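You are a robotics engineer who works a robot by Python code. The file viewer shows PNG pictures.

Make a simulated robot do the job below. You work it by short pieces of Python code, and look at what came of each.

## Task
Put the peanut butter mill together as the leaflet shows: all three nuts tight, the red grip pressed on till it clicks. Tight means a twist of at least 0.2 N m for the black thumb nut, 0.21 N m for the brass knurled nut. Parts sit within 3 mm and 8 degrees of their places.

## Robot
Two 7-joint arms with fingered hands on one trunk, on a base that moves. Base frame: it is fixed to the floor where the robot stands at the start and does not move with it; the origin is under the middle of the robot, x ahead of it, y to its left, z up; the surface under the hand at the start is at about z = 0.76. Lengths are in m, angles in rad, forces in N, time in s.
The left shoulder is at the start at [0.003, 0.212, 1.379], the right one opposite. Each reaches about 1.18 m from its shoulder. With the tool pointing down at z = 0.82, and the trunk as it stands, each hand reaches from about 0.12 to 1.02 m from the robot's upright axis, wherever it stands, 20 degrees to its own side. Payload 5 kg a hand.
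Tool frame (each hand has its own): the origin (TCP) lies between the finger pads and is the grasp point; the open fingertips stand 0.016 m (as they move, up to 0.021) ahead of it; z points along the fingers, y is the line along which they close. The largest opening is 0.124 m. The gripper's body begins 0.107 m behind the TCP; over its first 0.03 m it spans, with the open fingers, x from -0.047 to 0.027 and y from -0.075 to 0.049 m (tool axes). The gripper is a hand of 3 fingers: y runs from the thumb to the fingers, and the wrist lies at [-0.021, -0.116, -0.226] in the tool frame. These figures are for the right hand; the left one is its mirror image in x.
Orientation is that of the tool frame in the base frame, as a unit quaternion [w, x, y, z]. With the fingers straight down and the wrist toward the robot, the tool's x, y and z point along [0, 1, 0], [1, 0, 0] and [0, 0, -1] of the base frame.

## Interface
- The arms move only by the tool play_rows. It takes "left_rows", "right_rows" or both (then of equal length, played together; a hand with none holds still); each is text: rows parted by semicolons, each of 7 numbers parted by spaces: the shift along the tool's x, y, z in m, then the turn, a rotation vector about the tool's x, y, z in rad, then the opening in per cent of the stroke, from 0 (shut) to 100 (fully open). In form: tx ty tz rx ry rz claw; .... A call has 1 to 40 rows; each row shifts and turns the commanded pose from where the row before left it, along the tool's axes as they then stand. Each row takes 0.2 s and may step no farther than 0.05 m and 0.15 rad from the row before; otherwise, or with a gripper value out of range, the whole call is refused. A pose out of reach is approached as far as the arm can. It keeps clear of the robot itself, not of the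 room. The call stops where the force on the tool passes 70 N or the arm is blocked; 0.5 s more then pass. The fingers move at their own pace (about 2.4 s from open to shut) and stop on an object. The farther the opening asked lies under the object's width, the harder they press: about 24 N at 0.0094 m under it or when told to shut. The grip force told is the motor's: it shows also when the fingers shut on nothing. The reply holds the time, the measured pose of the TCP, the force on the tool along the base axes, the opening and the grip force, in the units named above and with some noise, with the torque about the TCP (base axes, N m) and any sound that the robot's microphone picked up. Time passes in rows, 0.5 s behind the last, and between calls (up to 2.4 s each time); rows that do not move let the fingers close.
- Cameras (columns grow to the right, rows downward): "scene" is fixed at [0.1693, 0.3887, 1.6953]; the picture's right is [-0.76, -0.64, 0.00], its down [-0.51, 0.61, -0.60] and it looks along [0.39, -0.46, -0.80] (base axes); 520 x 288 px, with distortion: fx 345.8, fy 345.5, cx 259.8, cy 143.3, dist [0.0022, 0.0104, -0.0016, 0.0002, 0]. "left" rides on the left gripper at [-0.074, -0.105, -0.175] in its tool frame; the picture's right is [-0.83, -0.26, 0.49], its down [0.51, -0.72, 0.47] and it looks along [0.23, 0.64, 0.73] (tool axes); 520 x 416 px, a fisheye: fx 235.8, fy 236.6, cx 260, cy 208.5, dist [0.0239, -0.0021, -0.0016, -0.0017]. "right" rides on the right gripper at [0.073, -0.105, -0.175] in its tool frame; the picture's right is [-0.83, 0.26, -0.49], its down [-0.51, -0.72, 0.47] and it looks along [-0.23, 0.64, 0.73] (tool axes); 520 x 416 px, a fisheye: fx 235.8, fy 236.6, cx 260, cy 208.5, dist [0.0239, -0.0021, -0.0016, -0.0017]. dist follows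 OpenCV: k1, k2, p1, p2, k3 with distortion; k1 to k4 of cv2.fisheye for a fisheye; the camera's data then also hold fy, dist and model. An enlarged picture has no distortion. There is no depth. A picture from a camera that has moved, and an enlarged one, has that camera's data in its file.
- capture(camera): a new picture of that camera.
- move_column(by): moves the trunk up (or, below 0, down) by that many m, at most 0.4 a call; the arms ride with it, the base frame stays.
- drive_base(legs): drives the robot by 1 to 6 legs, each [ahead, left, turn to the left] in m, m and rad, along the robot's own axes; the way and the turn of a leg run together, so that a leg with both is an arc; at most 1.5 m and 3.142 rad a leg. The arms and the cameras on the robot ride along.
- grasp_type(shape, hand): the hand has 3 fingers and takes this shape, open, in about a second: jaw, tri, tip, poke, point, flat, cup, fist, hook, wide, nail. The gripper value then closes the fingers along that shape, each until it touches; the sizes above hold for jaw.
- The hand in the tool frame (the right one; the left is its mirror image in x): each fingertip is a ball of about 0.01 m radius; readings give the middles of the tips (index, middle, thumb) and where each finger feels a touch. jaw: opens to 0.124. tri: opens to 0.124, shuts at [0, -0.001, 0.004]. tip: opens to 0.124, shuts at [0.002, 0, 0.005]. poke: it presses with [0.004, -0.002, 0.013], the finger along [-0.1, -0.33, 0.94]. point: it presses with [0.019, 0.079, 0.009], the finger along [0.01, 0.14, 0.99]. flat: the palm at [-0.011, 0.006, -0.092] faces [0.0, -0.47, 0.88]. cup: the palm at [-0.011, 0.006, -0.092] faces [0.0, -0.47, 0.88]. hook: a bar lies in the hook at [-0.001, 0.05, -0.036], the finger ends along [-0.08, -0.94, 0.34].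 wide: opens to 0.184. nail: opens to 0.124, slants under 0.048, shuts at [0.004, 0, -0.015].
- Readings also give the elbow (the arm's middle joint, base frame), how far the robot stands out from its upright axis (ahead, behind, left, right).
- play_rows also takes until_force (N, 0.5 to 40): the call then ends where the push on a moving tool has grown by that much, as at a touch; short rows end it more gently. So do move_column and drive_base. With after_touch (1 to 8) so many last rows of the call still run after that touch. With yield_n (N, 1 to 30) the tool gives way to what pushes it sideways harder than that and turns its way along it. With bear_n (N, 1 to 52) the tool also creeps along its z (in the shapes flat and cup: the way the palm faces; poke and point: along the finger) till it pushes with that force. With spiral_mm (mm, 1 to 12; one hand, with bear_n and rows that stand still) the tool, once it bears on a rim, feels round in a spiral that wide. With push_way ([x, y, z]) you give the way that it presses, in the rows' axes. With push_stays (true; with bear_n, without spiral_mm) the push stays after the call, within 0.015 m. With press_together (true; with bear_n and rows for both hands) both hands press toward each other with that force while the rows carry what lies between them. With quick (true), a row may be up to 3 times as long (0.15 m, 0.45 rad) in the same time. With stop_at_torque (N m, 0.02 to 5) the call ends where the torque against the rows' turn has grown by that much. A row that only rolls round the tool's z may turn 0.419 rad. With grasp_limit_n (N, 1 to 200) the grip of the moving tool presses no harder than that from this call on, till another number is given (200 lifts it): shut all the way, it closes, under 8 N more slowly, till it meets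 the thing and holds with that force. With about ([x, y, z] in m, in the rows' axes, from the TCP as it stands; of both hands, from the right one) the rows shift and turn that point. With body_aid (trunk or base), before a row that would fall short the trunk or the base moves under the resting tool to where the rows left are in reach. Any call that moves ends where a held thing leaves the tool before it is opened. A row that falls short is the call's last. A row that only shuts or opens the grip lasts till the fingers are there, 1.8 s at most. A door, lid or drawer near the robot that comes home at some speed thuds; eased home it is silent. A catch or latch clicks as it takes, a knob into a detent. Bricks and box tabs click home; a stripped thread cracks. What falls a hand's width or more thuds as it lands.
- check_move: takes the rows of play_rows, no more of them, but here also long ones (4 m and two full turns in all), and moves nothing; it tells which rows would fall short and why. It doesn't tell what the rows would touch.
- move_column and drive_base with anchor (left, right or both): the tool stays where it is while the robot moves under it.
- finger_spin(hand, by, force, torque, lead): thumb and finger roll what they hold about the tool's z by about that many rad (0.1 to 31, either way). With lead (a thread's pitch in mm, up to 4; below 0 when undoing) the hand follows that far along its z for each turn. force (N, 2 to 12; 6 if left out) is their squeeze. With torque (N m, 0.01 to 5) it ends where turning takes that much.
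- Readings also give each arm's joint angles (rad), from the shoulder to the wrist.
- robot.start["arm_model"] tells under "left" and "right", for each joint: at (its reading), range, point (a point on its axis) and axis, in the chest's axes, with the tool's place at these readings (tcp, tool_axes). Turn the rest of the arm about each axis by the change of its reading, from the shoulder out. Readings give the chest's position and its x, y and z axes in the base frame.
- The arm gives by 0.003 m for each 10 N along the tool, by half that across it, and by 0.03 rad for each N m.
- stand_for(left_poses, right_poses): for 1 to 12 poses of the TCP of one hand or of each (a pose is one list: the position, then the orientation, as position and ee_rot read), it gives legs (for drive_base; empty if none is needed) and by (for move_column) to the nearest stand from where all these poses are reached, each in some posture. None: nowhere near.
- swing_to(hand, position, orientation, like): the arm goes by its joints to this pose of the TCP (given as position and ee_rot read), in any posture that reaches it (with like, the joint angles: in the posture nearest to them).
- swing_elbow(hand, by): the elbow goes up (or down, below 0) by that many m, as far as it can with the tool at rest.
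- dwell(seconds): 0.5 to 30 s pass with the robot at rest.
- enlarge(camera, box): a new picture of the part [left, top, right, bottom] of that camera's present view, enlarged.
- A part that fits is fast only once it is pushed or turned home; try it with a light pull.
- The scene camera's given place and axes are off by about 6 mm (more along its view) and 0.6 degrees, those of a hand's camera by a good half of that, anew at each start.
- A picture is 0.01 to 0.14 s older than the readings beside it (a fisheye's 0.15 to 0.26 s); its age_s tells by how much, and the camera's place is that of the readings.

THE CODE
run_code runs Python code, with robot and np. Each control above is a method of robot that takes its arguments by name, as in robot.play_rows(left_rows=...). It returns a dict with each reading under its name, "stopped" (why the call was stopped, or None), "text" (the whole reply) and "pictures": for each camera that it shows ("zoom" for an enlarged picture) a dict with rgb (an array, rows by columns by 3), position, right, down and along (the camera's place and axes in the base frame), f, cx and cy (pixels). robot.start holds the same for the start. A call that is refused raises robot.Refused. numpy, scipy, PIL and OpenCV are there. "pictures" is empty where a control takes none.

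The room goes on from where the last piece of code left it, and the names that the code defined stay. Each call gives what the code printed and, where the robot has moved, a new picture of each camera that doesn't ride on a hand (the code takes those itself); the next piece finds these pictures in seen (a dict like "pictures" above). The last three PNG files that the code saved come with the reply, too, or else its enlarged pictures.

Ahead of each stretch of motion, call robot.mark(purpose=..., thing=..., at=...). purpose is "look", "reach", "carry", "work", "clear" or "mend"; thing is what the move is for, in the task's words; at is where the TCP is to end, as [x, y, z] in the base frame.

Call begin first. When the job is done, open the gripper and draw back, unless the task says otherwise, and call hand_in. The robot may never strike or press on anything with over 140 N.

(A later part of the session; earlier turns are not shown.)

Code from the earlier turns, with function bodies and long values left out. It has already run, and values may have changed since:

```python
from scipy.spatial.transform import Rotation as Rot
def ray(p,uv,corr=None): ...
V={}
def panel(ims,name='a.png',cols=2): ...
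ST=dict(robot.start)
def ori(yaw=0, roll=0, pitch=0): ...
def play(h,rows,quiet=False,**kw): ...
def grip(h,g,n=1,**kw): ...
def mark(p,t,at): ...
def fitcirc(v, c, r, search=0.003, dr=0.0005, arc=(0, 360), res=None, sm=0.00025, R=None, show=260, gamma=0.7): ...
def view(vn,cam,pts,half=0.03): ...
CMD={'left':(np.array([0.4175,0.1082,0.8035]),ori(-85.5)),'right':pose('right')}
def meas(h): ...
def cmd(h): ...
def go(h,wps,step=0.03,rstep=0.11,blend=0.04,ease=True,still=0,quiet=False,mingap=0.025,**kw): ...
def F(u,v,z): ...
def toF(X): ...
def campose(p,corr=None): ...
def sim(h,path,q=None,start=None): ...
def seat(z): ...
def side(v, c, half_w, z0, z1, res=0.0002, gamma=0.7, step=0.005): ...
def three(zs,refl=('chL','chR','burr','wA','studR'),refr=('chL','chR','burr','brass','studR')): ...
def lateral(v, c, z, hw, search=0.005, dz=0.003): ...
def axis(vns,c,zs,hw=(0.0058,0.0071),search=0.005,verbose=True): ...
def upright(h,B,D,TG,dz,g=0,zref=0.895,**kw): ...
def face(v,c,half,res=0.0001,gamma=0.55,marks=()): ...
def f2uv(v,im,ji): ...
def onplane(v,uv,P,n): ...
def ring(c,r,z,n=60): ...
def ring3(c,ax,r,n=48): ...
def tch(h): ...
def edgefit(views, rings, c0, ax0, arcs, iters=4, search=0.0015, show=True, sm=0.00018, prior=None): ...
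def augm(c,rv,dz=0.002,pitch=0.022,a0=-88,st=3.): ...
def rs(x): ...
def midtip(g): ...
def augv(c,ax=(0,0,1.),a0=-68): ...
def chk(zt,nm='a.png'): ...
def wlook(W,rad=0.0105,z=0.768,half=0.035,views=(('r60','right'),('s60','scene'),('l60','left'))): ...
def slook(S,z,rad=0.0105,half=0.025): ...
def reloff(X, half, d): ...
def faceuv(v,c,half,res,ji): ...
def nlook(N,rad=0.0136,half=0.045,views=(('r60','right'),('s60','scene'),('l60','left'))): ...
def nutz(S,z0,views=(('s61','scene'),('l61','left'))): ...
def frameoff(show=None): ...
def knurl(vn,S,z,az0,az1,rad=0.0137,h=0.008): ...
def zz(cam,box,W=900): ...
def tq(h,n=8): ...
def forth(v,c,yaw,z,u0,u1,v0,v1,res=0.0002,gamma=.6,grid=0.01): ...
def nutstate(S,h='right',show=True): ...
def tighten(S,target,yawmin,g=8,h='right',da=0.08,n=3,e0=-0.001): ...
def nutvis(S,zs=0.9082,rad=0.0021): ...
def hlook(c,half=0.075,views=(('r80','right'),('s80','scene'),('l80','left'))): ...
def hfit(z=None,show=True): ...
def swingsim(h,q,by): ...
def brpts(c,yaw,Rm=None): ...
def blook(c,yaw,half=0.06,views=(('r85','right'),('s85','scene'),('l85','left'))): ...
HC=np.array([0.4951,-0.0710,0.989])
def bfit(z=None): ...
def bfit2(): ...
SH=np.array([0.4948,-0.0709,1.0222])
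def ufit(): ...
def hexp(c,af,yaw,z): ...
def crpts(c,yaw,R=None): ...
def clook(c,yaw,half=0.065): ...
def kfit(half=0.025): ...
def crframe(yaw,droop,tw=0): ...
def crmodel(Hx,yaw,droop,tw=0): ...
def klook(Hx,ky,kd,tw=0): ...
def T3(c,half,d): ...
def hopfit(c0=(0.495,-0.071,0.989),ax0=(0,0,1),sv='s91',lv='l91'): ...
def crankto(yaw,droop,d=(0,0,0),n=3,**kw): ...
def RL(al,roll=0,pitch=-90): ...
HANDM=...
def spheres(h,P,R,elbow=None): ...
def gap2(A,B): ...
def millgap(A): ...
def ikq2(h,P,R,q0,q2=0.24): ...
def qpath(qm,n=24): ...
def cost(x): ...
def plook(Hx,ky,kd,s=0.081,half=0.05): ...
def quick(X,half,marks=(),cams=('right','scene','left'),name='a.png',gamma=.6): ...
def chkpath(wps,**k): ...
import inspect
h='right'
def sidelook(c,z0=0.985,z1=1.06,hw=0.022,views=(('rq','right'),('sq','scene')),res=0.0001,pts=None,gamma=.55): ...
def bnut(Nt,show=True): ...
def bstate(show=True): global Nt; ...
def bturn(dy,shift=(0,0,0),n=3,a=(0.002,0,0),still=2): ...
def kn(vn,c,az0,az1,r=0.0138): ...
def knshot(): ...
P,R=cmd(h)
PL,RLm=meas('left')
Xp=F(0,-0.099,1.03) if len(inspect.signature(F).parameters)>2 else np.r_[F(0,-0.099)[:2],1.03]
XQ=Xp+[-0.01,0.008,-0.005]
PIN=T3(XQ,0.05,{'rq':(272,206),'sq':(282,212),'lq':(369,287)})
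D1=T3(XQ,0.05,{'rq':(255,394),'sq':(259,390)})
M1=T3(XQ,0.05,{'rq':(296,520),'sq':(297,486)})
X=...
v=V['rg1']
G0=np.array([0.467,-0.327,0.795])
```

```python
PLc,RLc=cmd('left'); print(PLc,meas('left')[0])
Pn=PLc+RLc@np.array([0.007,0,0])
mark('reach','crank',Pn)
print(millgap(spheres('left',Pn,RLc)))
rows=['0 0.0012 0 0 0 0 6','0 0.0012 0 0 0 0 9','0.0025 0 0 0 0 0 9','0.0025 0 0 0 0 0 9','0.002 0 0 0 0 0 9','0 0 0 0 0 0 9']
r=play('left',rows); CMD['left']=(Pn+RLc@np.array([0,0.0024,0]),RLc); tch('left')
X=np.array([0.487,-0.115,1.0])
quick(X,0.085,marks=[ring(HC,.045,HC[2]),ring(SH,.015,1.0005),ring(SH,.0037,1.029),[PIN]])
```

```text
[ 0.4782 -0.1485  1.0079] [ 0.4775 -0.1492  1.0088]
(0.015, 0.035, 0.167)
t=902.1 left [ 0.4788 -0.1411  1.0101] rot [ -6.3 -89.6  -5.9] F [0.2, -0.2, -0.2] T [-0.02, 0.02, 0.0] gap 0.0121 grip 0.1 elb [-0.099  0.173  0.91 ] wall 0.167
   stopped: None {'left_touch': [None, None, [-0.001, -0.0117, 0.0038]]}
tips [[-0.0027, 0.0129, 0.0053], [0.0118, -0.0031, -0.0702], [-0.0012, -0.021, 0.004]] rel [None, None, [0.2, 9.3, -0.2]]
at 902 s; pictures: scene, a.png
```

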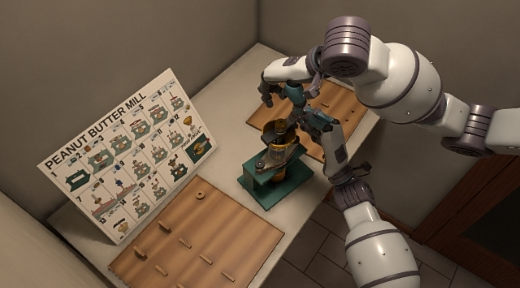

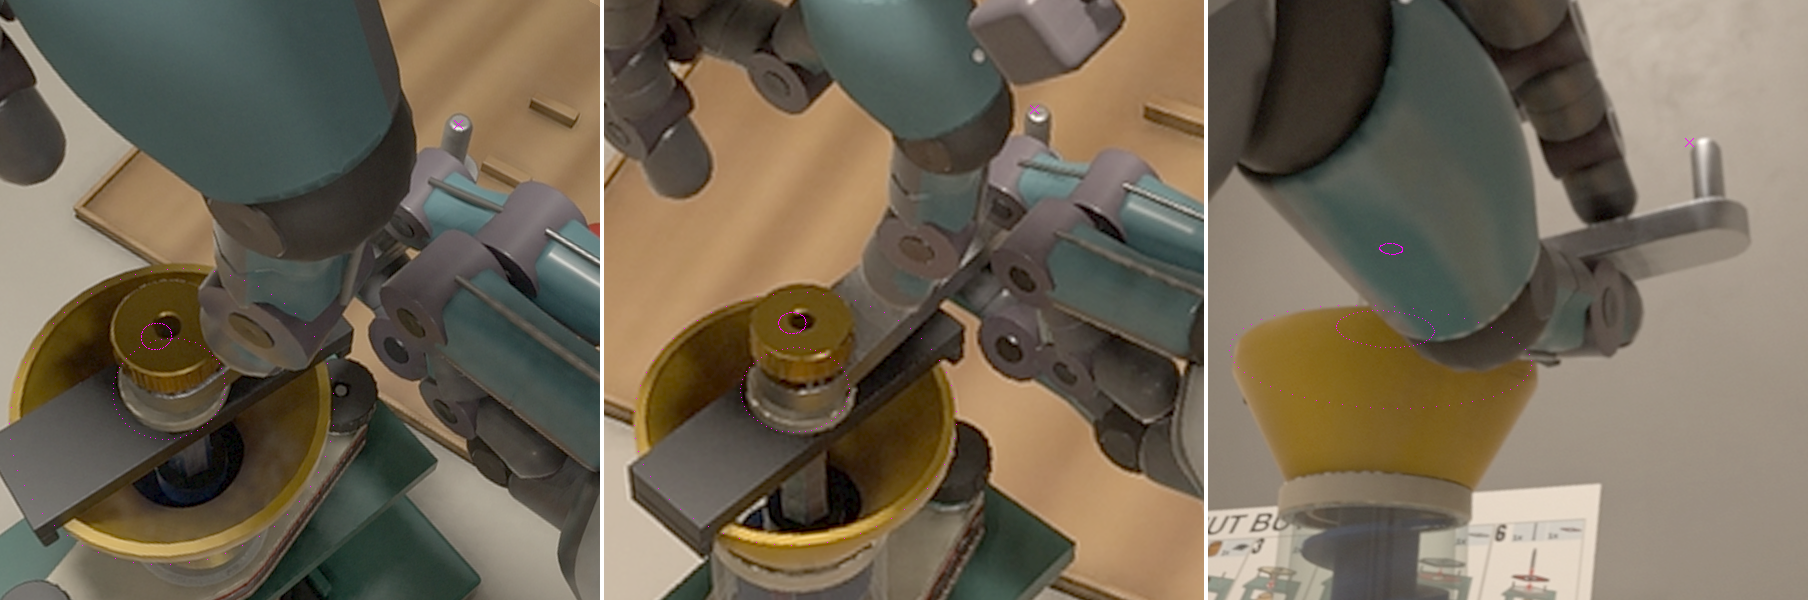

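```python
r=play('left',['0 -0.0008 0 0 0 0 6','0 -0.0008 0 0 0 0 3','0 0 0 0 0 0 0','0 0 0 0 0 0 0','0 0 0 0 0 0 0'],grasp_limit_n=20); CMD['left']=(Pn+RLc@np.array([0,0.0008,0]),RLc); tch('left')
def millstate(show=True,X=np.array([0.487,-0.115,1.0]),half=0.085,cams=('right','scene','left')):
    g=np.array([0.495,-0.072,1.029]); view('sn','scene',[g],0.02); c,_,im=fitcirc(V['sn'],g,0.0131,search=0.008,dr=0.0003,show=300)
    print('nut (scene)',c.round(4),'F mm',(np.array(toF(c))[:2]*1000).round(1))
    if show: quick(X,half,marks=[ring(HC,.045,HC[2]),ring(SH,.015,1.0005),ring(SH,.0037,1.029),[PIN]],cams=cams)
    return c
c=millstate()
```

```text
t=903.5 left [ 0.4788 -0.142   1.0095] rot [ -6.4 -89.6  -5.9] F [0.2, 0.3, 0.7] T [-0.03, 0.04, 0.01] gap 0.009 grip 19.8 elb [-0.096  0.176  0.907] wall 0.163
   stopped: None {'left_mean force': [0.42, 1.24, -0.24], 'left_touch': [[-0.004, 0.0008, 0.0041], None, [0.0, -0.0083, 0.0025]]}
tips [[-0.0046, 0.0079, 0.0046], [0.0126, -0.0038, -0.0706], [0.0002, -0.0161, 0.0037]] rel [[0.6, -7.1, -0.5], None, [-0.2, 7.8, -1.2]]
nut (scene) [ 0.4931 -0.0707  1.029 ] F mm [-1.9  0.2]
at 904 s; pictures: scene, a.png
```

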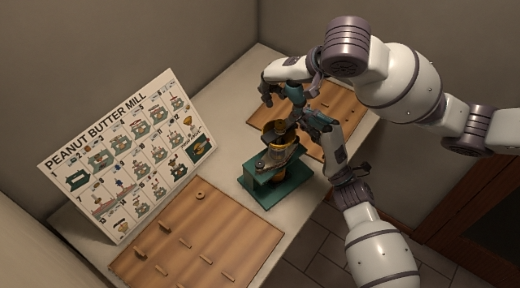

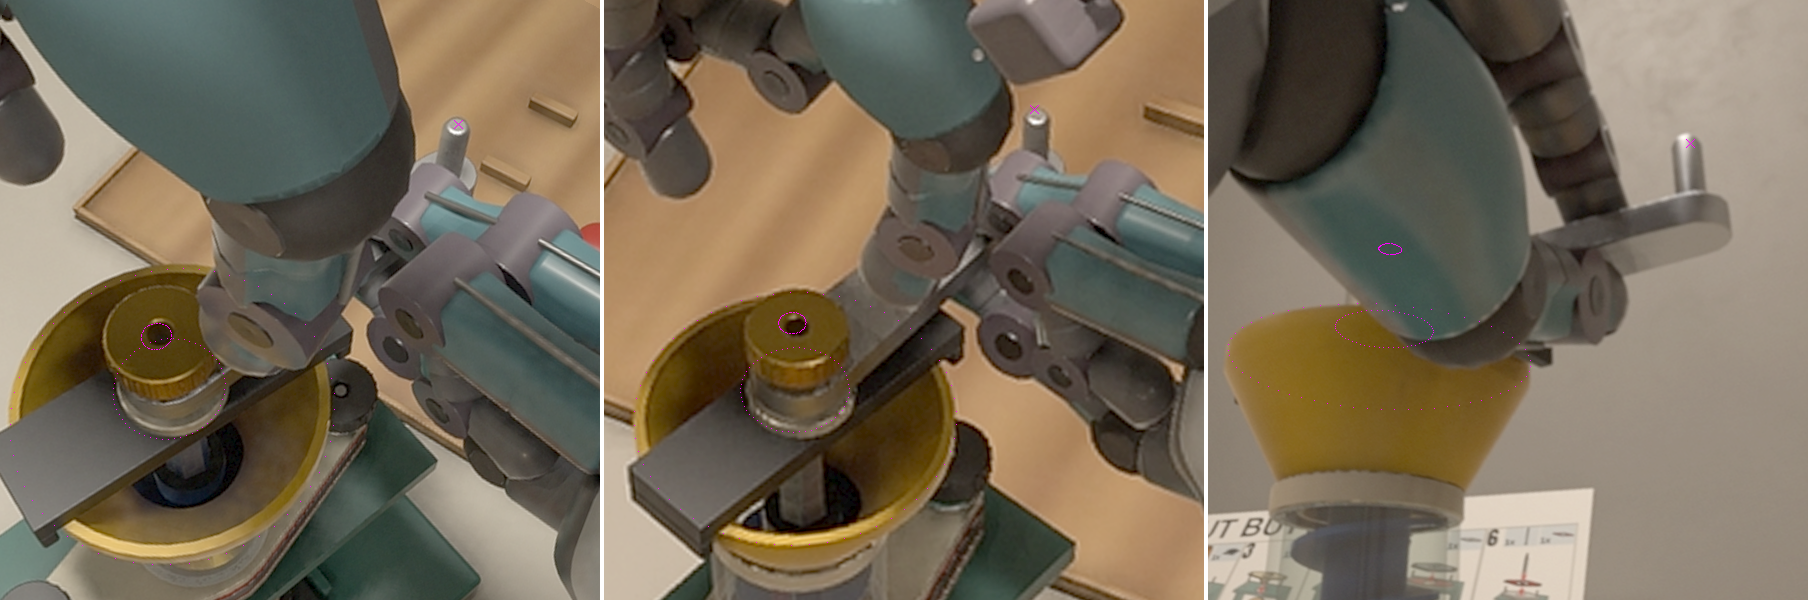

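```python
v=V['rg1']; C,_=campose(v); print('cam',C.round(3))
def onplane(ji,z):
    C,d=ray(v,faceuv(v,G0,0.03,0.0001,ji)); return C+d*(z-C[2])/d[2]
B=np.array([onplane(ji,0.766) for ji in [(237,413),(246,440),(270,470),(300,485),(332,490),(365,485),(395,468),(418,440),(428,410)]])
A=np.c_[2*B[:,:2],np.ones(len(B))]; s=np.linalg.lstsq(A,(B[:,:2]**2).sum(1),rcond=None)[0]; GB=s[:2]; print('bottom',GB.round(4),np.sqrt(s[2]+GB@GB).round(4))
for ji in ((335,112),(335,415),(192,268),(478,262),(335,263)):
    C,d=ray(v,faceuv(v,G0,0.03,0.0001,ji)); t=((GB-C[:2])@d[:2])/(d[:2]@d[:2]); print(ji,(C+t*d).round(4),'elev',np.degrees(np.arcsin(-d[2])).round(1))
Gc=np.array([GB[0],GB[1],0.80])
AL=spheres('left',*meas('left'),np.array(ST['left_elbow']))
for yw in (0,10,20):
    Rg=ori(yw); Pg=Gc-Rg@np.array([0.001,-0.0005,0]); Pg[2]=0.85
    wps=[([0.515,-0.10,1.115],ori(0),40),([0.555,-0.24,1.09],ori(yw/2),40),([0.52,-0.32,0.94],Rg,40),(Pg,Rg,40)]
    print(yw); chkpath(wps,step=[0.025,0.035,0.035,0.025],blend=0.04)
```

```text
cam [ 0.406 -0.256  0.985]
bottom [ 0.4653 -0.3306] 0.0108
(335, 112) [ 0.4657 -0.3302  0.8284] elev 58.8
(335, 415) [ 0.465  -0.3308  0.7618] elev 67.0
(192, 268) [ 0.4749 -0.3202  0.8019] elev 62.9
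(478, 262) [ 0.4535 -0.3375  0.8049] elev 62.5
(335, 263) [ 0.4654 -0.3305  0.7999] elev 62.9
0
  sim: rows 17 elbow gap 0.044 wrist gap 0.188 joint margin 0.23 end elbow [-0.066 -0.486  0.996] q [ 0.36  0.59 -0.28  1.77  0.43 -1.2   0.37]
[(0.039, 0.069), (0.048, 0.085), (0.055, 0.098), (0.05, 0.099), (0.056, 0.106), (0.074, 0.122), (0.091, 0.136), (0.101, 0.143), (0.108, 0.149), (0.104, 0.16), (0.091, 0.173), (0.084, 0.167), (0.081, 0.163), (0.079, 0.161), (0.08, 0.161), (0.083, 0.165), (0.085, 0.167)]
10
  sim: rows 17 elbow gap 0.035 wrist gap 0.168 joint margin 0.23 end elbow [-0.065 -0.495  1.002] q [ 0.37  0.62 -0.27  1.74  0.57 -1.16  0.16]
[(0.039, 0.069), (0.048, 0.085), (0.055, 0.098), (0.05, 0.1), (0.057, 0.107), (0.075, 0.123), (0.093, 0.138), (0.103, 0.145), (0.112, 0.152), (0.113, 0.162), (0.105, 0.172), (0.102, 0.176), (0.1, 0.177), (0.099, 0.177), (0.099, 0.178), (0.103, 0.181), (0.106, 0.183)]
20
  sim: rows 17 elbow gap 0.028 wrist gap 0.149 joint margin 0.23 end elbow [-0.06  -0.501  1.009] q [ 0.39  0.63 -0.26  1.71  0.72 -1.14 -0.06]
[(0.039, 0.069), (0.048, 0.085), (0.055, 0.098), (0.05, 0.1), (0.057, 0.107), (0.076, 0.124), (0.094, 0.14), (0.106, 0.147), (0.116, 0.152), (0.124, 0.158), (0.121, 0.165), (0.122, 0.169), (0.121, 0.171), (0.12, 0.171), (0.121, 0.172), (0.125, 0.175), (0.127, 0.177)]
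at 904 s; pictures: none, as the robot has not moved
```

```python
Rg=ori(0); Pg=Gc-Rg@np.array([0.001,-0.0005,0]); Pg[2]=0.85
mark('reach','red grip',[Pg[0],Pg[1],0.806])
wps=[([0.515,-0.10,1.115],ori(0),40),([0.555,-0.24,1.09],Rg,40),([0.52,-0.32,0.94],Rg,38),(Pg+[0.003,0,0.02],Rg,36),(Pg-[0,0,0.01],Rg,36)]
r=go(h,wps,step=[0.025,0.035,0.035,0.028,0.012],blend=[0.04,0.04,0.04,0.012],still=2)
ims=[]
for vn,cam in (('rg2','right'),('sg2','scene')):
    view(vn,cam,[Gc-[0,0,.008]],0.035); ims.append(face(V[vn],Gc,0.04,res=0.04/400,gamma=.5,marks=[ring(Gc,.0143,.80),ring(Gc,.0108,.766),[Gc+[0,0,.016]]]))
panel(ims,'a.png',2)
```

```text
t=908.2 right [ 0.4657 -0.3336  0.8395] rot [ 0.1 -0.1  0.2] F [-0.6, 0.7, 1.1] T [0.0, 0.0, 0.0] gap 0.0458 grip 0.0 elb [-0.07  -0.481  0.994] wall 0.049
   stopped: None {'right_mean force': [-0.01, -0.07, -0.1]}
   meas-cmd mm [-0.1 -2.  -0.5] deg [ 0.08 -0.08  0.16]
at 908 s; pictures: scene, a.png
```

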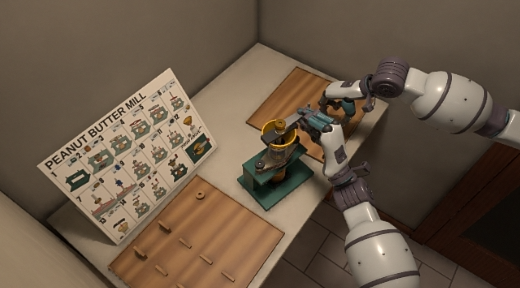

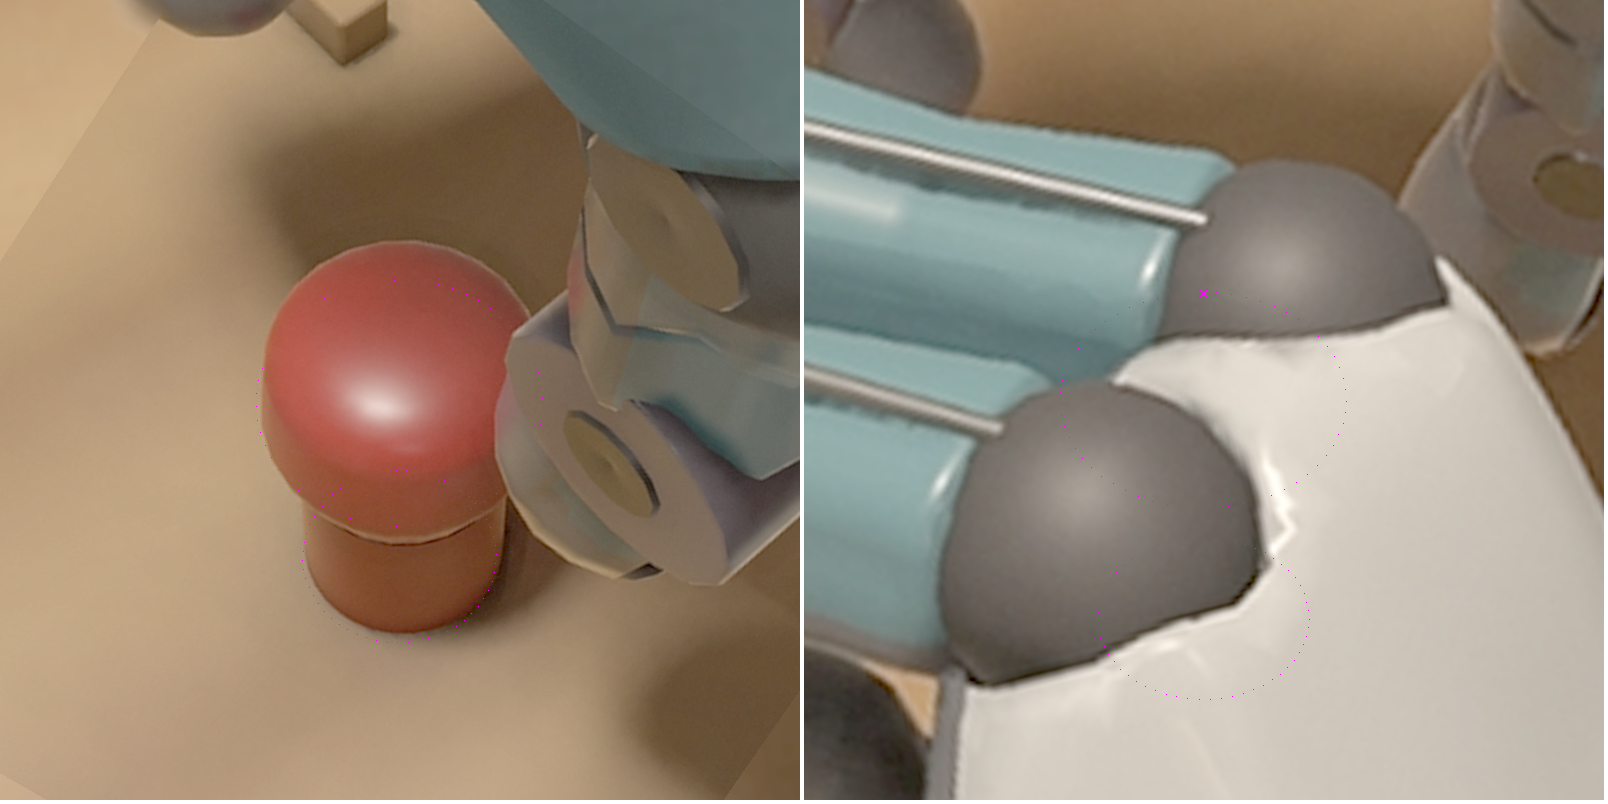

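```python
P,R=cmd(h)
r=go(h,[(np.array([P[0]+0.0007,P[1]+0.0017,0.8072]),R,31)],step=0.01,still=2,until_force=3)
def gripvis(c,zb=0.766,name='a.png'):
    Pm,Rm=meas(h); view('rg3','right',[c-[0,0,.01]],0.03)
    cc,r_,im=fitcirc(V['rg3'],[c[0],c[1],zb],0.0106,search=0.004,dr=0.0003,arc=(60,215),show=400)
    print('bottom',cc.round(4),round(r_,4),'in tool',(Rm.T@(cc-Pm)*1000).round(1))
    panel([face(V['rg3'],c,0.035,res=0.035/400,gamma=.5,marks=[ring(cc,.0141,zb+.035),ring(cc,.0106,zb)]),im],name,2); return cc
cc=gripvis(Gc); print(ST['right_fingertips'])
```

```text
t=910.3 right [ 0.4669 -0.3329  0.8092] rot [ 0.1 -0.1  0.2] F [0.5, 0.1, -0.1] T [0.02, 0.01, -0.02] gap 0.0404 grip 0.1 elb [-0.071 -0.475  0.988] wall 0.055
   stopped: None {'right_mean force': [-0.22, -0.15, 0.22]}
   meas-cmd mm [ 0.4 -3.   2. ] deg [ 0.08 -0.08  0.16]
bottom [ 0.4664 -0.3307  0.766 ] 0.0106 in tool [ 2.2 -0.5 43.2]
[[0.0003, 0.0289, 0.0051], [-0.0132, -0.0049, -0.0568], [0.0004, -0.0296, 0.0036]]
at 910 s; pictures: scene, a.png
```

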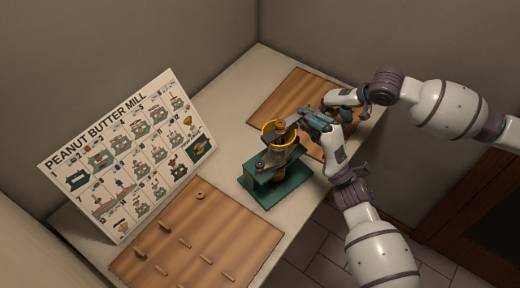

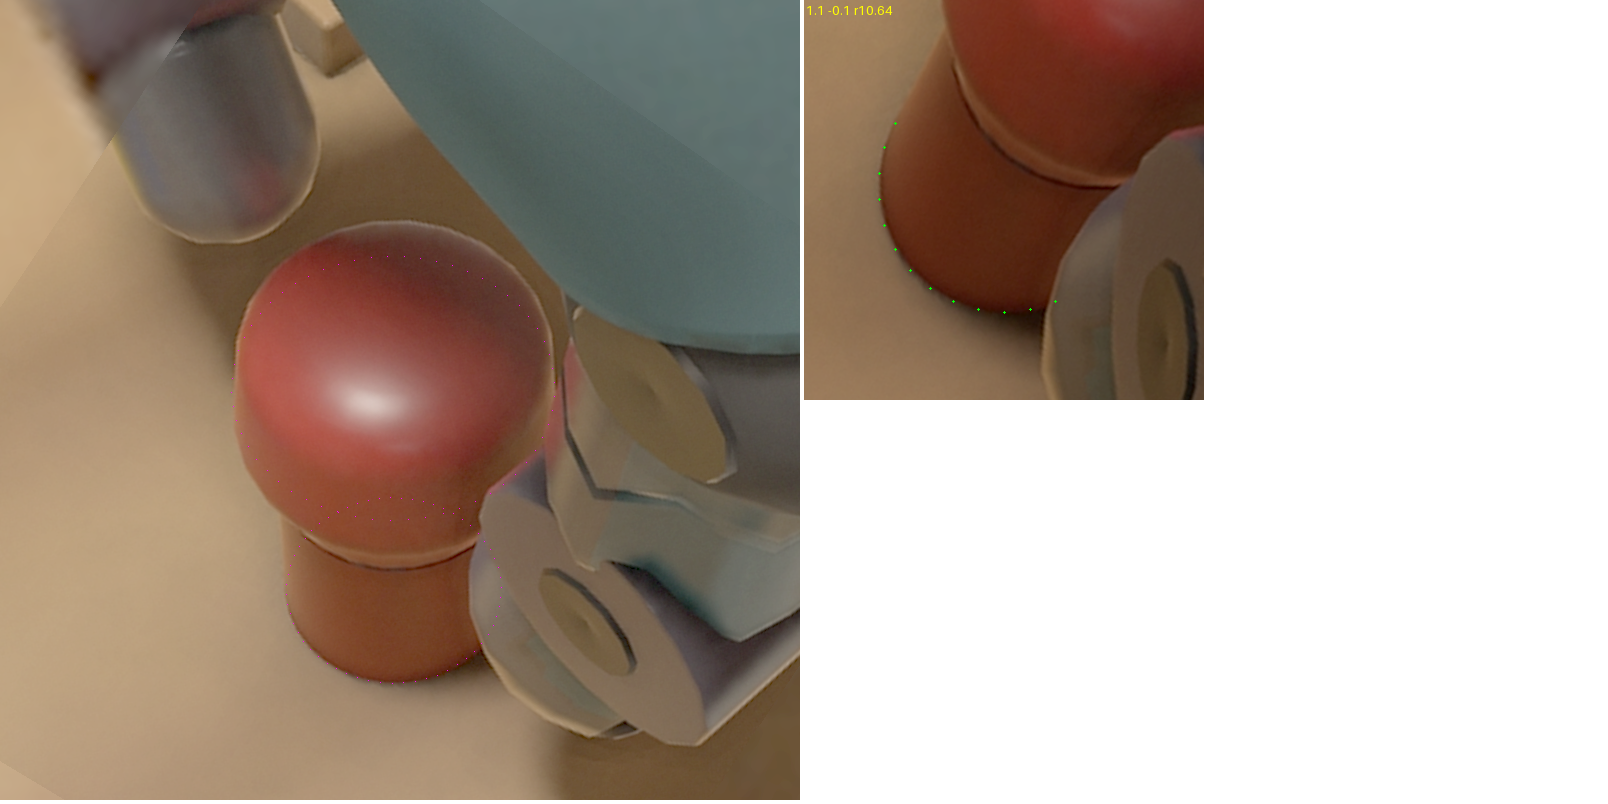

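```python
P,R=cmd(h)
r=go(h,[(P+[0,0.0013,-0.0025],R,27)],step=0.0015,ease=False)
r=grip(h,8,n=3,grasp_limit_n=6); tch(h)
cc=gripvis(Gc)
```

```text
t=911.2 right [ 0.4678 -0.3317  0.806 ] rot [ 0.1 -0.1  0.2] F [0.6, -0.5, 0.7] T [-0.01, 0.0, 0.0] gap 0.0332 grip 0.0 elb [-0.073 -0.474  0.987] wall 0.056
   meas-cmd mm [ 1.3 -3.1  1.3] deg [ 0.08 -0.08  0.16]
t=913.0 right [ 0.4678 -0.3316  0.8062] rot [ 0.1 -0.1  0.2] F [0.4, -0.1, 2.0] T [-0.01, -0.01, 0.0] gap 0.0158 grip 6.1 elb [-0.073 -0.474  0.987] wall 0.056
   stopped: None {'right_mean force': [0.21, 0.08, 0.55], 'right_touch': [[0.0019, 0.0132, 0.007], None, [-0.0004, -0.0153, 0.0067]]}
tips [[0.0014, 0.0195, 0.0065], [-0.0127, -0.005, -0.0675], [-0.0009, -0.0227, 0.0042]] rel [[0.5, -6.3, 0.5], None, [0.5, 7.4, 2.5]]
bottom [ 0.4655 -0.3293  0.766 ] 0.0107 in tool [ 2.3 -2.4 40.2]
at 913 s; pictures: scene, a.png
```

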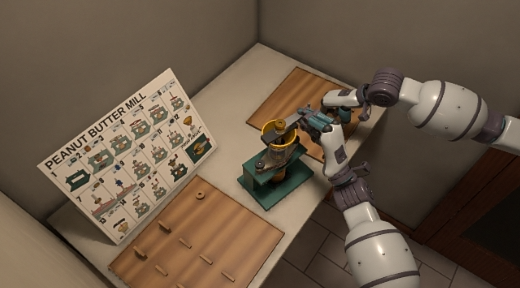

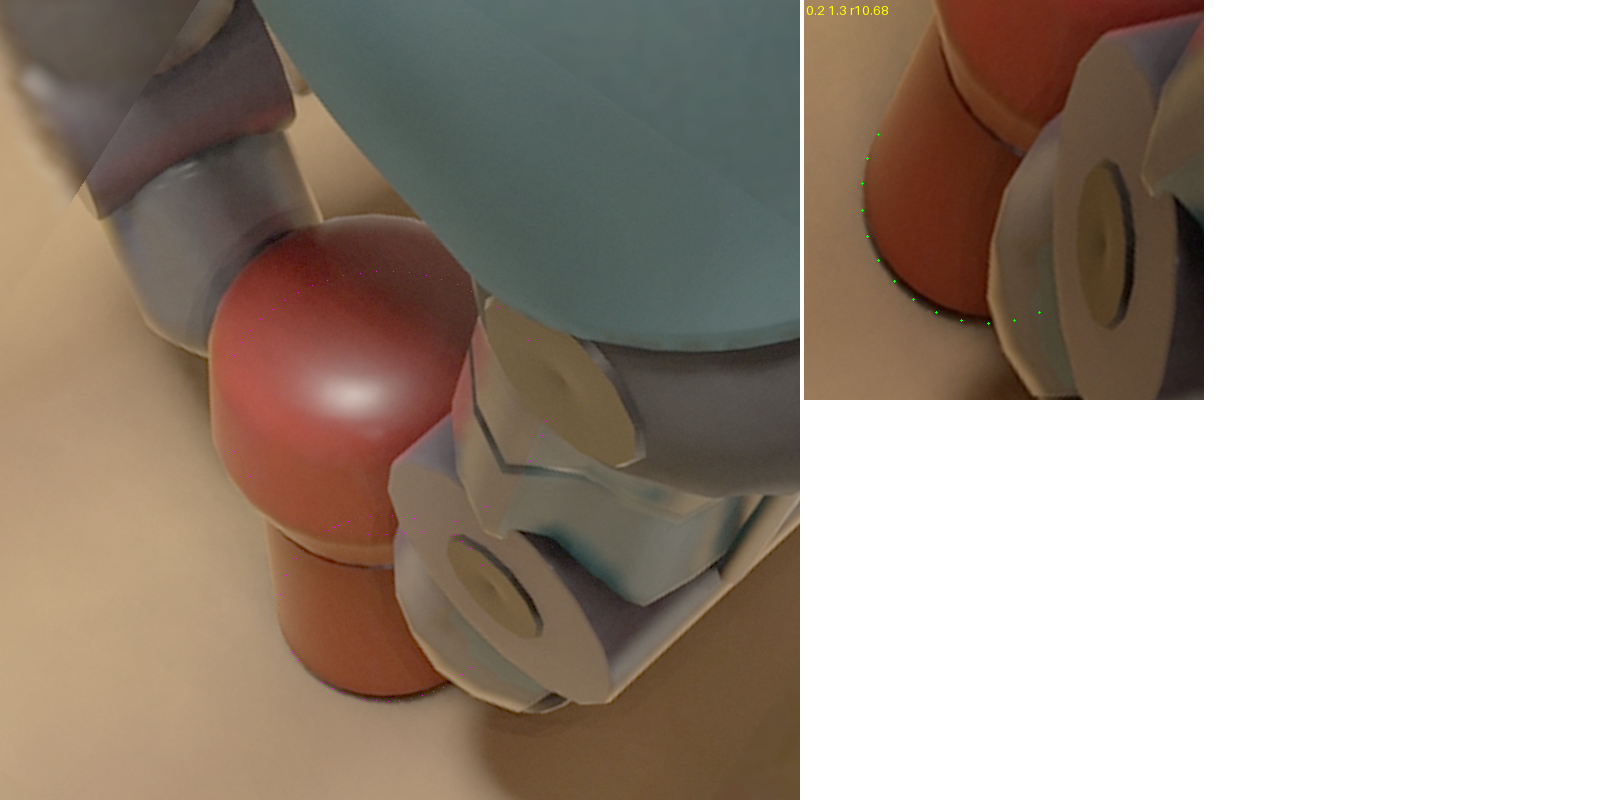

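```python
AL=spheres('left',*meas('left'),np.array(ST['left_elbow']))
PIN=np.array([0.4778,-0.1702,1.0326])
for yw in (-30,-15,0,15,30,45,60,75):
    Rp=ori(yw); Pp=np.array([PIN[0],PIN[1],1.052])
    print(yw,gap2(spheres(h,Pp,Rp),AL))
CMD[h]=(meas(h)[0],ori(0))
for yw in (25,40):
    Rp=ori(yw); Pp=np.array([PIN[0],PIN[1],0])-Rp@np.array([0.002,-0.002,0]); Pp[2]=1.085
    wps=[([0.472,-0.331,0.85],ori(0),8),([0.525,-0.31,0.96],ori(yw*.2),8),([0.525,-0.255,1.085],ori(yw*.65),8),(Pp+[0.003,-0.006,0.025],Rp,8),(Pp,Rp,8)]
    print(yw); chkpath(wps,step=[0.018,0.03,0.03,0.022,0.01],blend=[0.02,0.04,0.04,0.012])
```

```text
-30 (-0.009, array([ 0.455, -0.157,  1.055]), array([ 0.453, -0.143,  1.046]))
-15 (-0.004, array([ 0.453, -0.164,  1.055]), array([ 0.453, -0.143,  1.046]))
0 (0.002, array([ 0.455, -0.17 ,  1.049]), array([ 0.453, -0.143,  1.046]))
15 (0.007, array([ 0.499, -0.164,  1.047]), array([ 0.484, -0.144,  1.031]))
30 (0.003, array([ 0.496, -0.158,  1.047]), array([ 0.484, -0.144,  1.031]))
45 (-0.001, array([ 0.493, -0.154,  1.047]), array([ 0.484, -0.144,  1.031]))
60 (-0.005, array([ 0.488, -0.151,  1.047]), array([ 0.478, -0.144,  1.034]))
75 (-0.008, array([ 0.483, -0.149,  1.047]), array([ 0.472, -0.144,  1.037]))
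25
  sim: rows 19 elbow gap 0.044 wrist gap 0.190 joint margin 0.39 end elbow [ 0.084 -0.449  1.058] q [ 0.76  0.51 -0.41  1.93  0.72 -1.59  0.19]
[(0.087, 0.163), (0.09, 0.162), (0.084, 0.161), (0.08, 0.161), (0.08, 0.162), (0.084, 0.167), (0.092, 0.176), (0.105, 0.171), (0.122, 0.161), (0.117, 0.154), (0.109, 0.149), (0.097, 0.141), (0.085, 0.132), (0.071, 0.121), (0.059, 0.113), (0.046, 0.104), (0.037, 0.095), (0.03, 0.087), (0.027, 0.083)]
40
  sim: rows 19 elbow gap 0.039 wrist gap 0.190 joint margin 0.44 end elbow [ 0.088 -0.461  1.071] q [ 0.79  0.54 -0.42  1.86  0.91 -1.54 -0.06]
[(0.087, 0.163), (0.09, 0.162), (0.084, 0.161), (0.081, 0.162), (0.082, 0.165), (0.088, 0.171), (0.097, 0.174), (0.111, 0.168), (0.128, 0.158), (0.116, 0.151), (0.108, 0.146), (0.096, 0.138), (0.083, 0.128), (0.069, 0.118), (0.058, 0.11), (0.047, 0.102), (0.038, 0.093), (0.031, 0.084), (0.027, 0.081)]
at 913 s; pictures: none, as the robot has not moved
```

```python
yw=20; Rp=ori(yw); Pp=np.array([PIN[0],PIN[1],0])-Rp@np.array([0.002,-0.002,0]); Pp[2]=1.082
mark('carry','red grip',[Pp[0],Pp[1],1.055])
wps=[([0.470,-0.331,0.85],ori(0),8),([0.525,-0.31,0.96],ori(yw*.2),8),([0.525,-0.255,1.085],ori(yw*.65),8),(Pp+[0.003,-0.006,0.025],Rp,8),(Pp,Rp,8)]
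r=go(h,wps,step=[0.018,0.03,0.03,0.022,0.01],blend=[0.02,0.04,0.04,0.012],still=3); tch(h)
sidelook(PIN,1.0,1.105,0.028,views=(('rq','right'),('sq','scene'),('lq','left')),pts=[PIN+[0,0,-0.005],PIN+[0,0,0.02],PIN+[0,0,0.045]])
```

```text
t=917.5 right [ 0.4785 -0.1701  1.0816] rot [-0.1 -0.2 20. ] F [0.1, -0.2, -0.7] T [0.02, 0.01, 0.01] gap 0.0158 grip 5.7 elb [ 0.08  -0.443  1.054] wall 0.089
   stopped: None {'right_mean force': [-0.21, 0.23, -0.51], 'right_touch': [[0.0028, 0.0121, 0.007], None, [-0.0007, -0.0146, 0.0053]]}
   meas-cmd mm [-1.9  1.3 -0.4] deg [-0.04 -0.25  0.04]
tips [[0.0014, 0.0195, 0.0065], [-0.0132, -0.0028, -0.0706], [-0.0009, -0.0227, 0.0042]] rel [[1.4, -7.4, 0.5], None, [0.2, 8.1, 1.1]]
at 918 s; pictures: scene, a.png
```

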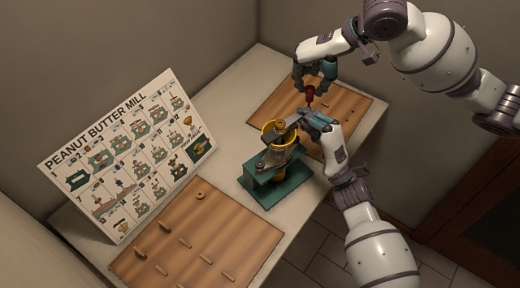

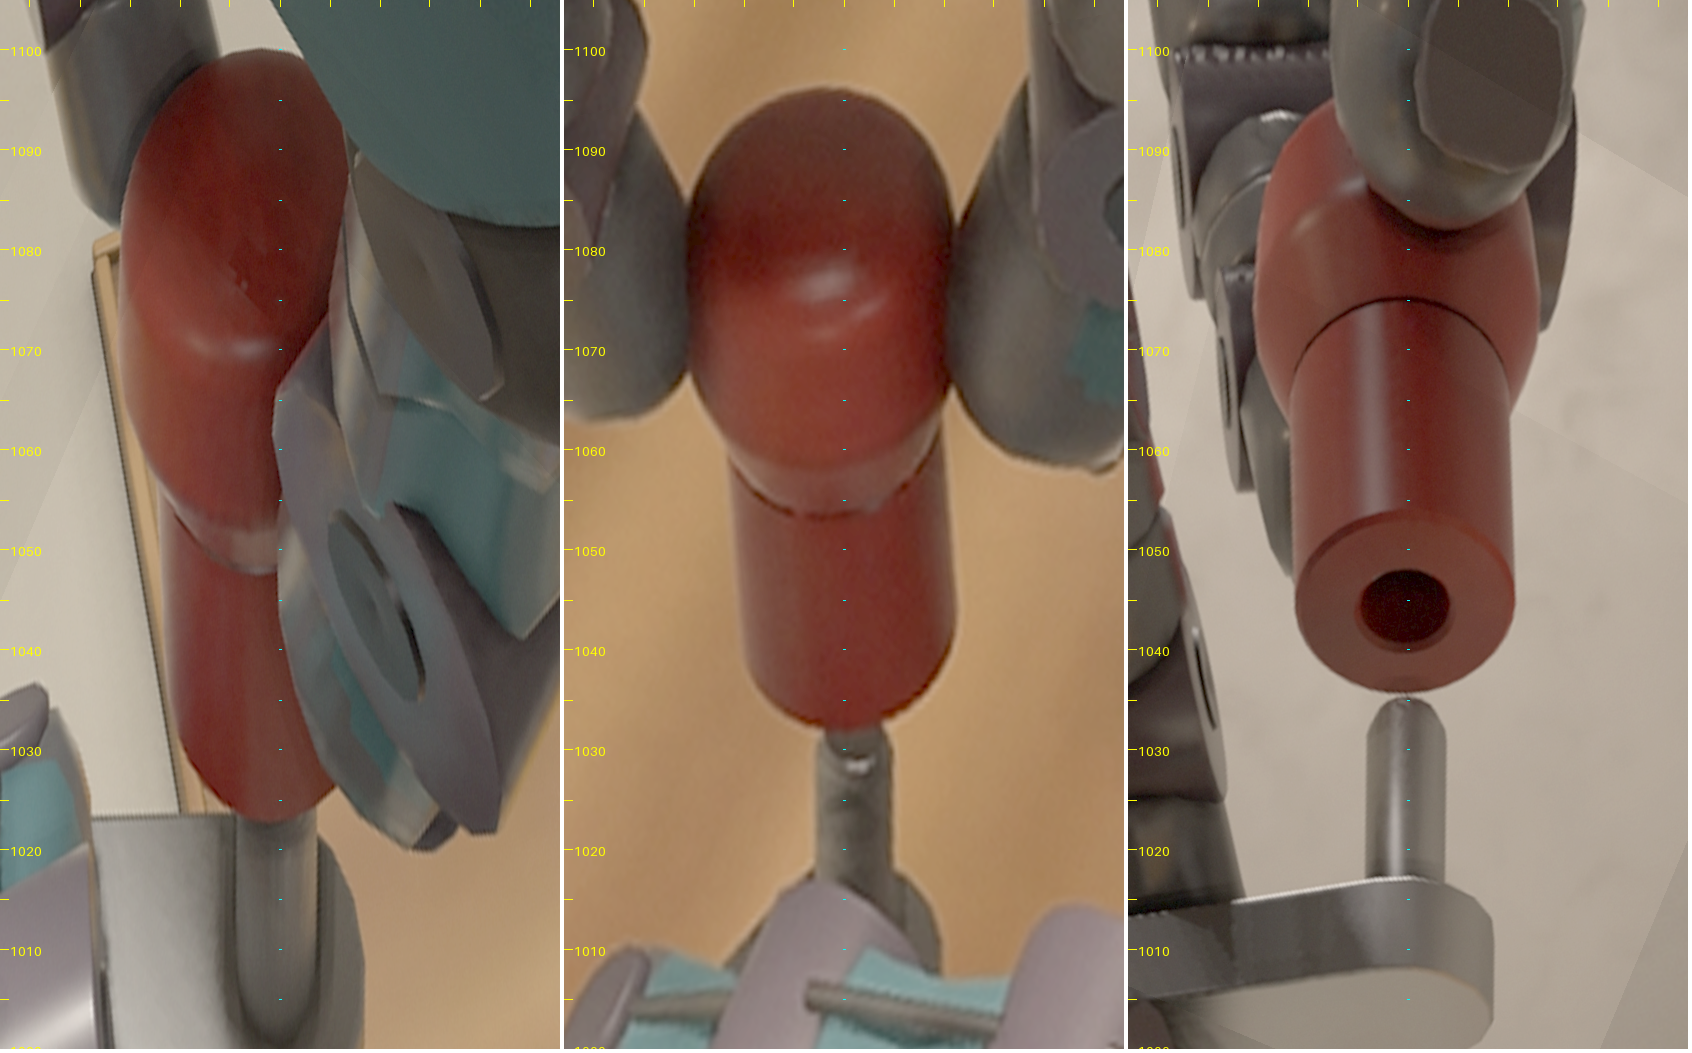

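```python
P,R=cmd(h); Pm,Rm=meas(h)
GBt=Rm.T@(np.array([0.4775,-0.1697,1.043])-Pm); print(GBt)
Rn=Rot.from_rotvec([0.031,-0.08,0]).as_matrix()@R
Pn_=P+R@GBt+np.array([-0.0003,-0.0001,-0.006])-Rn@GBt
r=go(h,[(Pn_,Rn,8)],step=0.003,rstep=0.03,still=3)
def pinlook(z0=1.0,z1=1.1): sidelook(PIN,z0,z1,0.028,views=(('rq','right'),('sq','scene'),('lq','left')),pts=[PIN+[0,0,-0.012],PIN+[0,0,0.012],PIN+[0,0,0.04]])
pinlook()
```

```text
[ 0.0008 -0.001   0.0386]
t=919.2 right [ 0.476  -0.1708  1.0731] rot [ 0.9 -5.  20. ] F [-0.8, 0.0, -0.5] T [0.01, -0.02, 0.02] gap 0.0158 grip 5.9 elb [ 0.055 -0.449  1.039] wall 0.079
   stopped: None {'right_mean force': [0.02, 0.24, -0.29], 'right_touch': [[0.0023, 0.0129, 0.0071], None, [-0.0002, -0.0154, 0.0067]]}
   meas-cmd mm [-1.   1.9 -2.8] deg [-0.04 -0.13 -0.03]
at 919 s; pictures: scene, a.png
```

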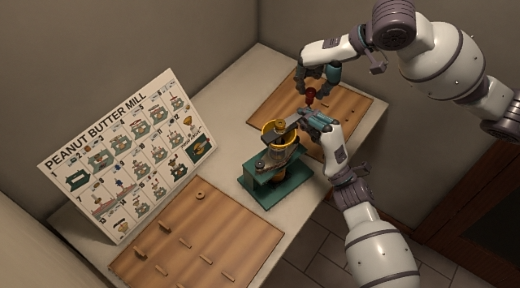

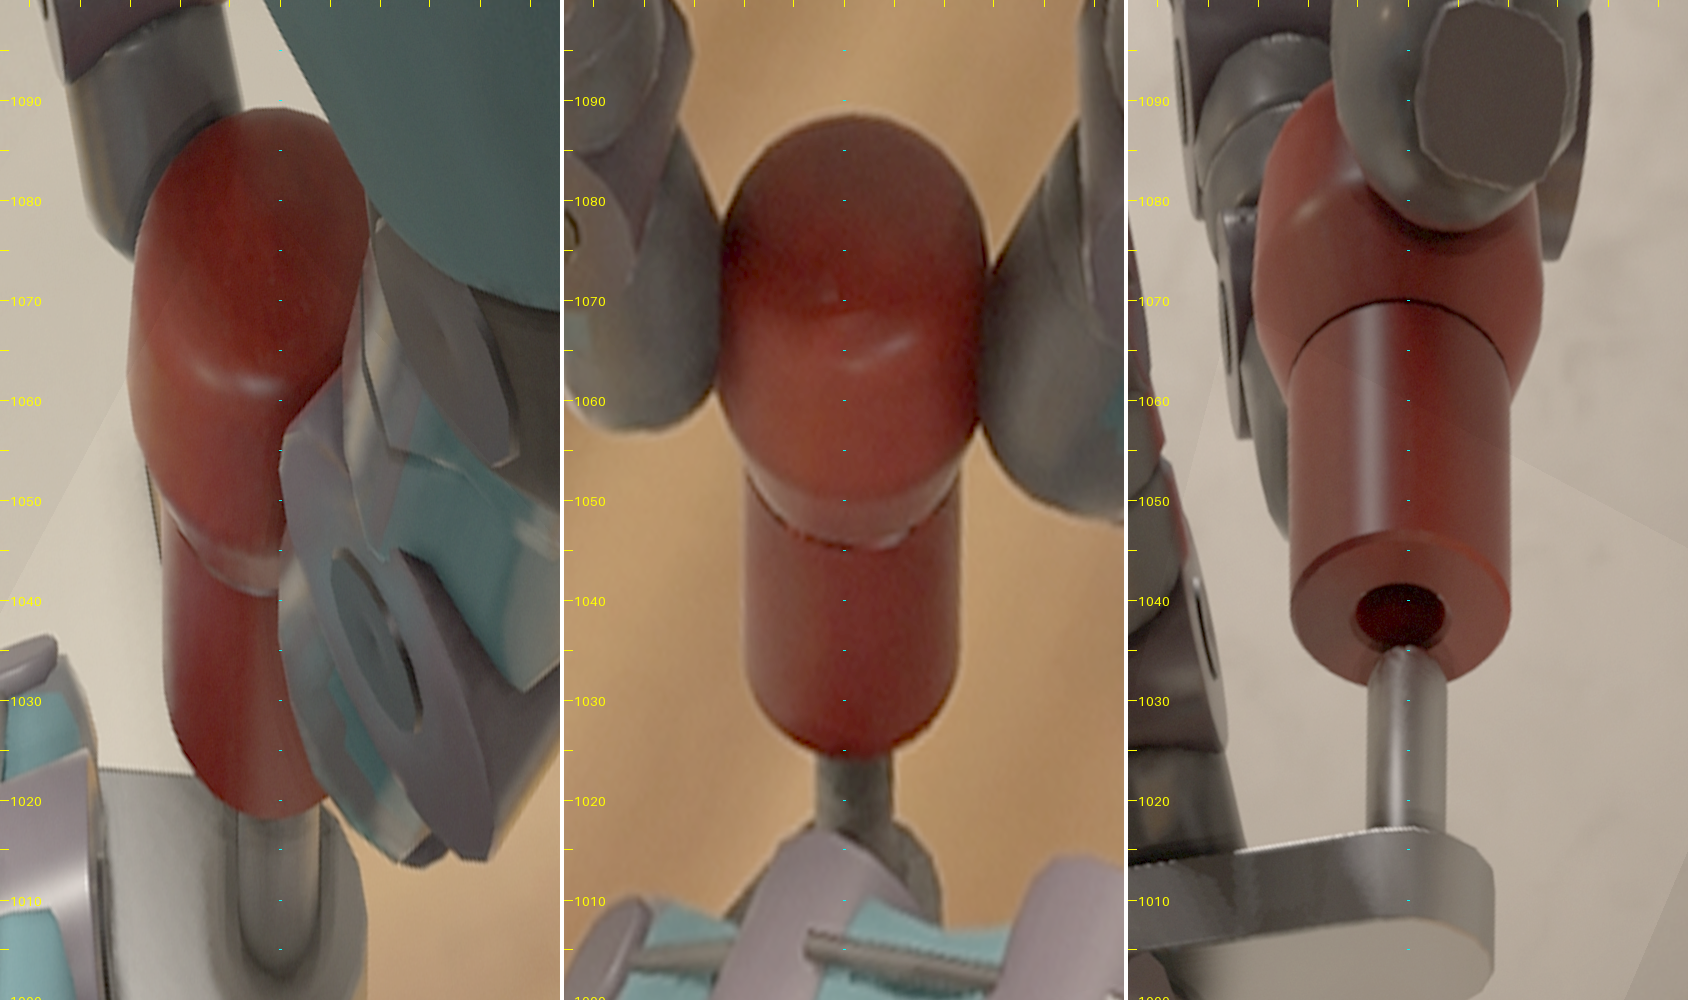

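```python
P,R=cmd(h)
r=go(h,[(P+[0.0001,-0.0008,-0.002],R,8),(P+[0.0001,-0.0008,-0.027],R,8)],step=[0.001,0.0016],blend=0,ease=False,until_force=2.5)
print(ST['left_contact_force'],ST['left_position']); tch(h); print(r['text'][-200:])
pinlook(0.99,1.09)
```

```text
t=923.7 right [ 0.476  -0.1716  1.0488] rot [ 0.9 -5.  20. ] F [0.6, -0.5, -0.1] T [0.0, 0.04, -0.01] gap 0.0174 grip 6.0 elb [ 0.045 -0.454  1.033] wall 0.073
   stopped: stopped in row 18 (right hand): the force on the tool changed by as much as was asked; the commanded pose now lies on the row's line, as far along as the tool got {'right_touch': [[0.002, 0.0131, 0.007], None, [0.0009, -0.0147, 0.006]], 'heard': 'snap'}
   meas-cmd mm [-1.1  1.9 -0.1] deg [-0.04 -0.13 -0.03]
[-0.8, -0.7, -0.7] [0.4785, -0.1421, 1.0092]
tips [[0.0014, 0.0195, 0.0065], [-0.0132, -0.0028, -0.0706], [-0.0002, -0.0243, 0.0043]] rel [[0.6, -6.4, 0.5], None, [1.1, 9.6, 1.7]]
, 0.993]]
heard: snap
stops so far: 1
stopped in row 18 (right hand): the force on the tool changed by as much as was asked; the commanded pose now lies on the row's line, as far along as the tool got
at 924 s; pictures: scene, a.png
```

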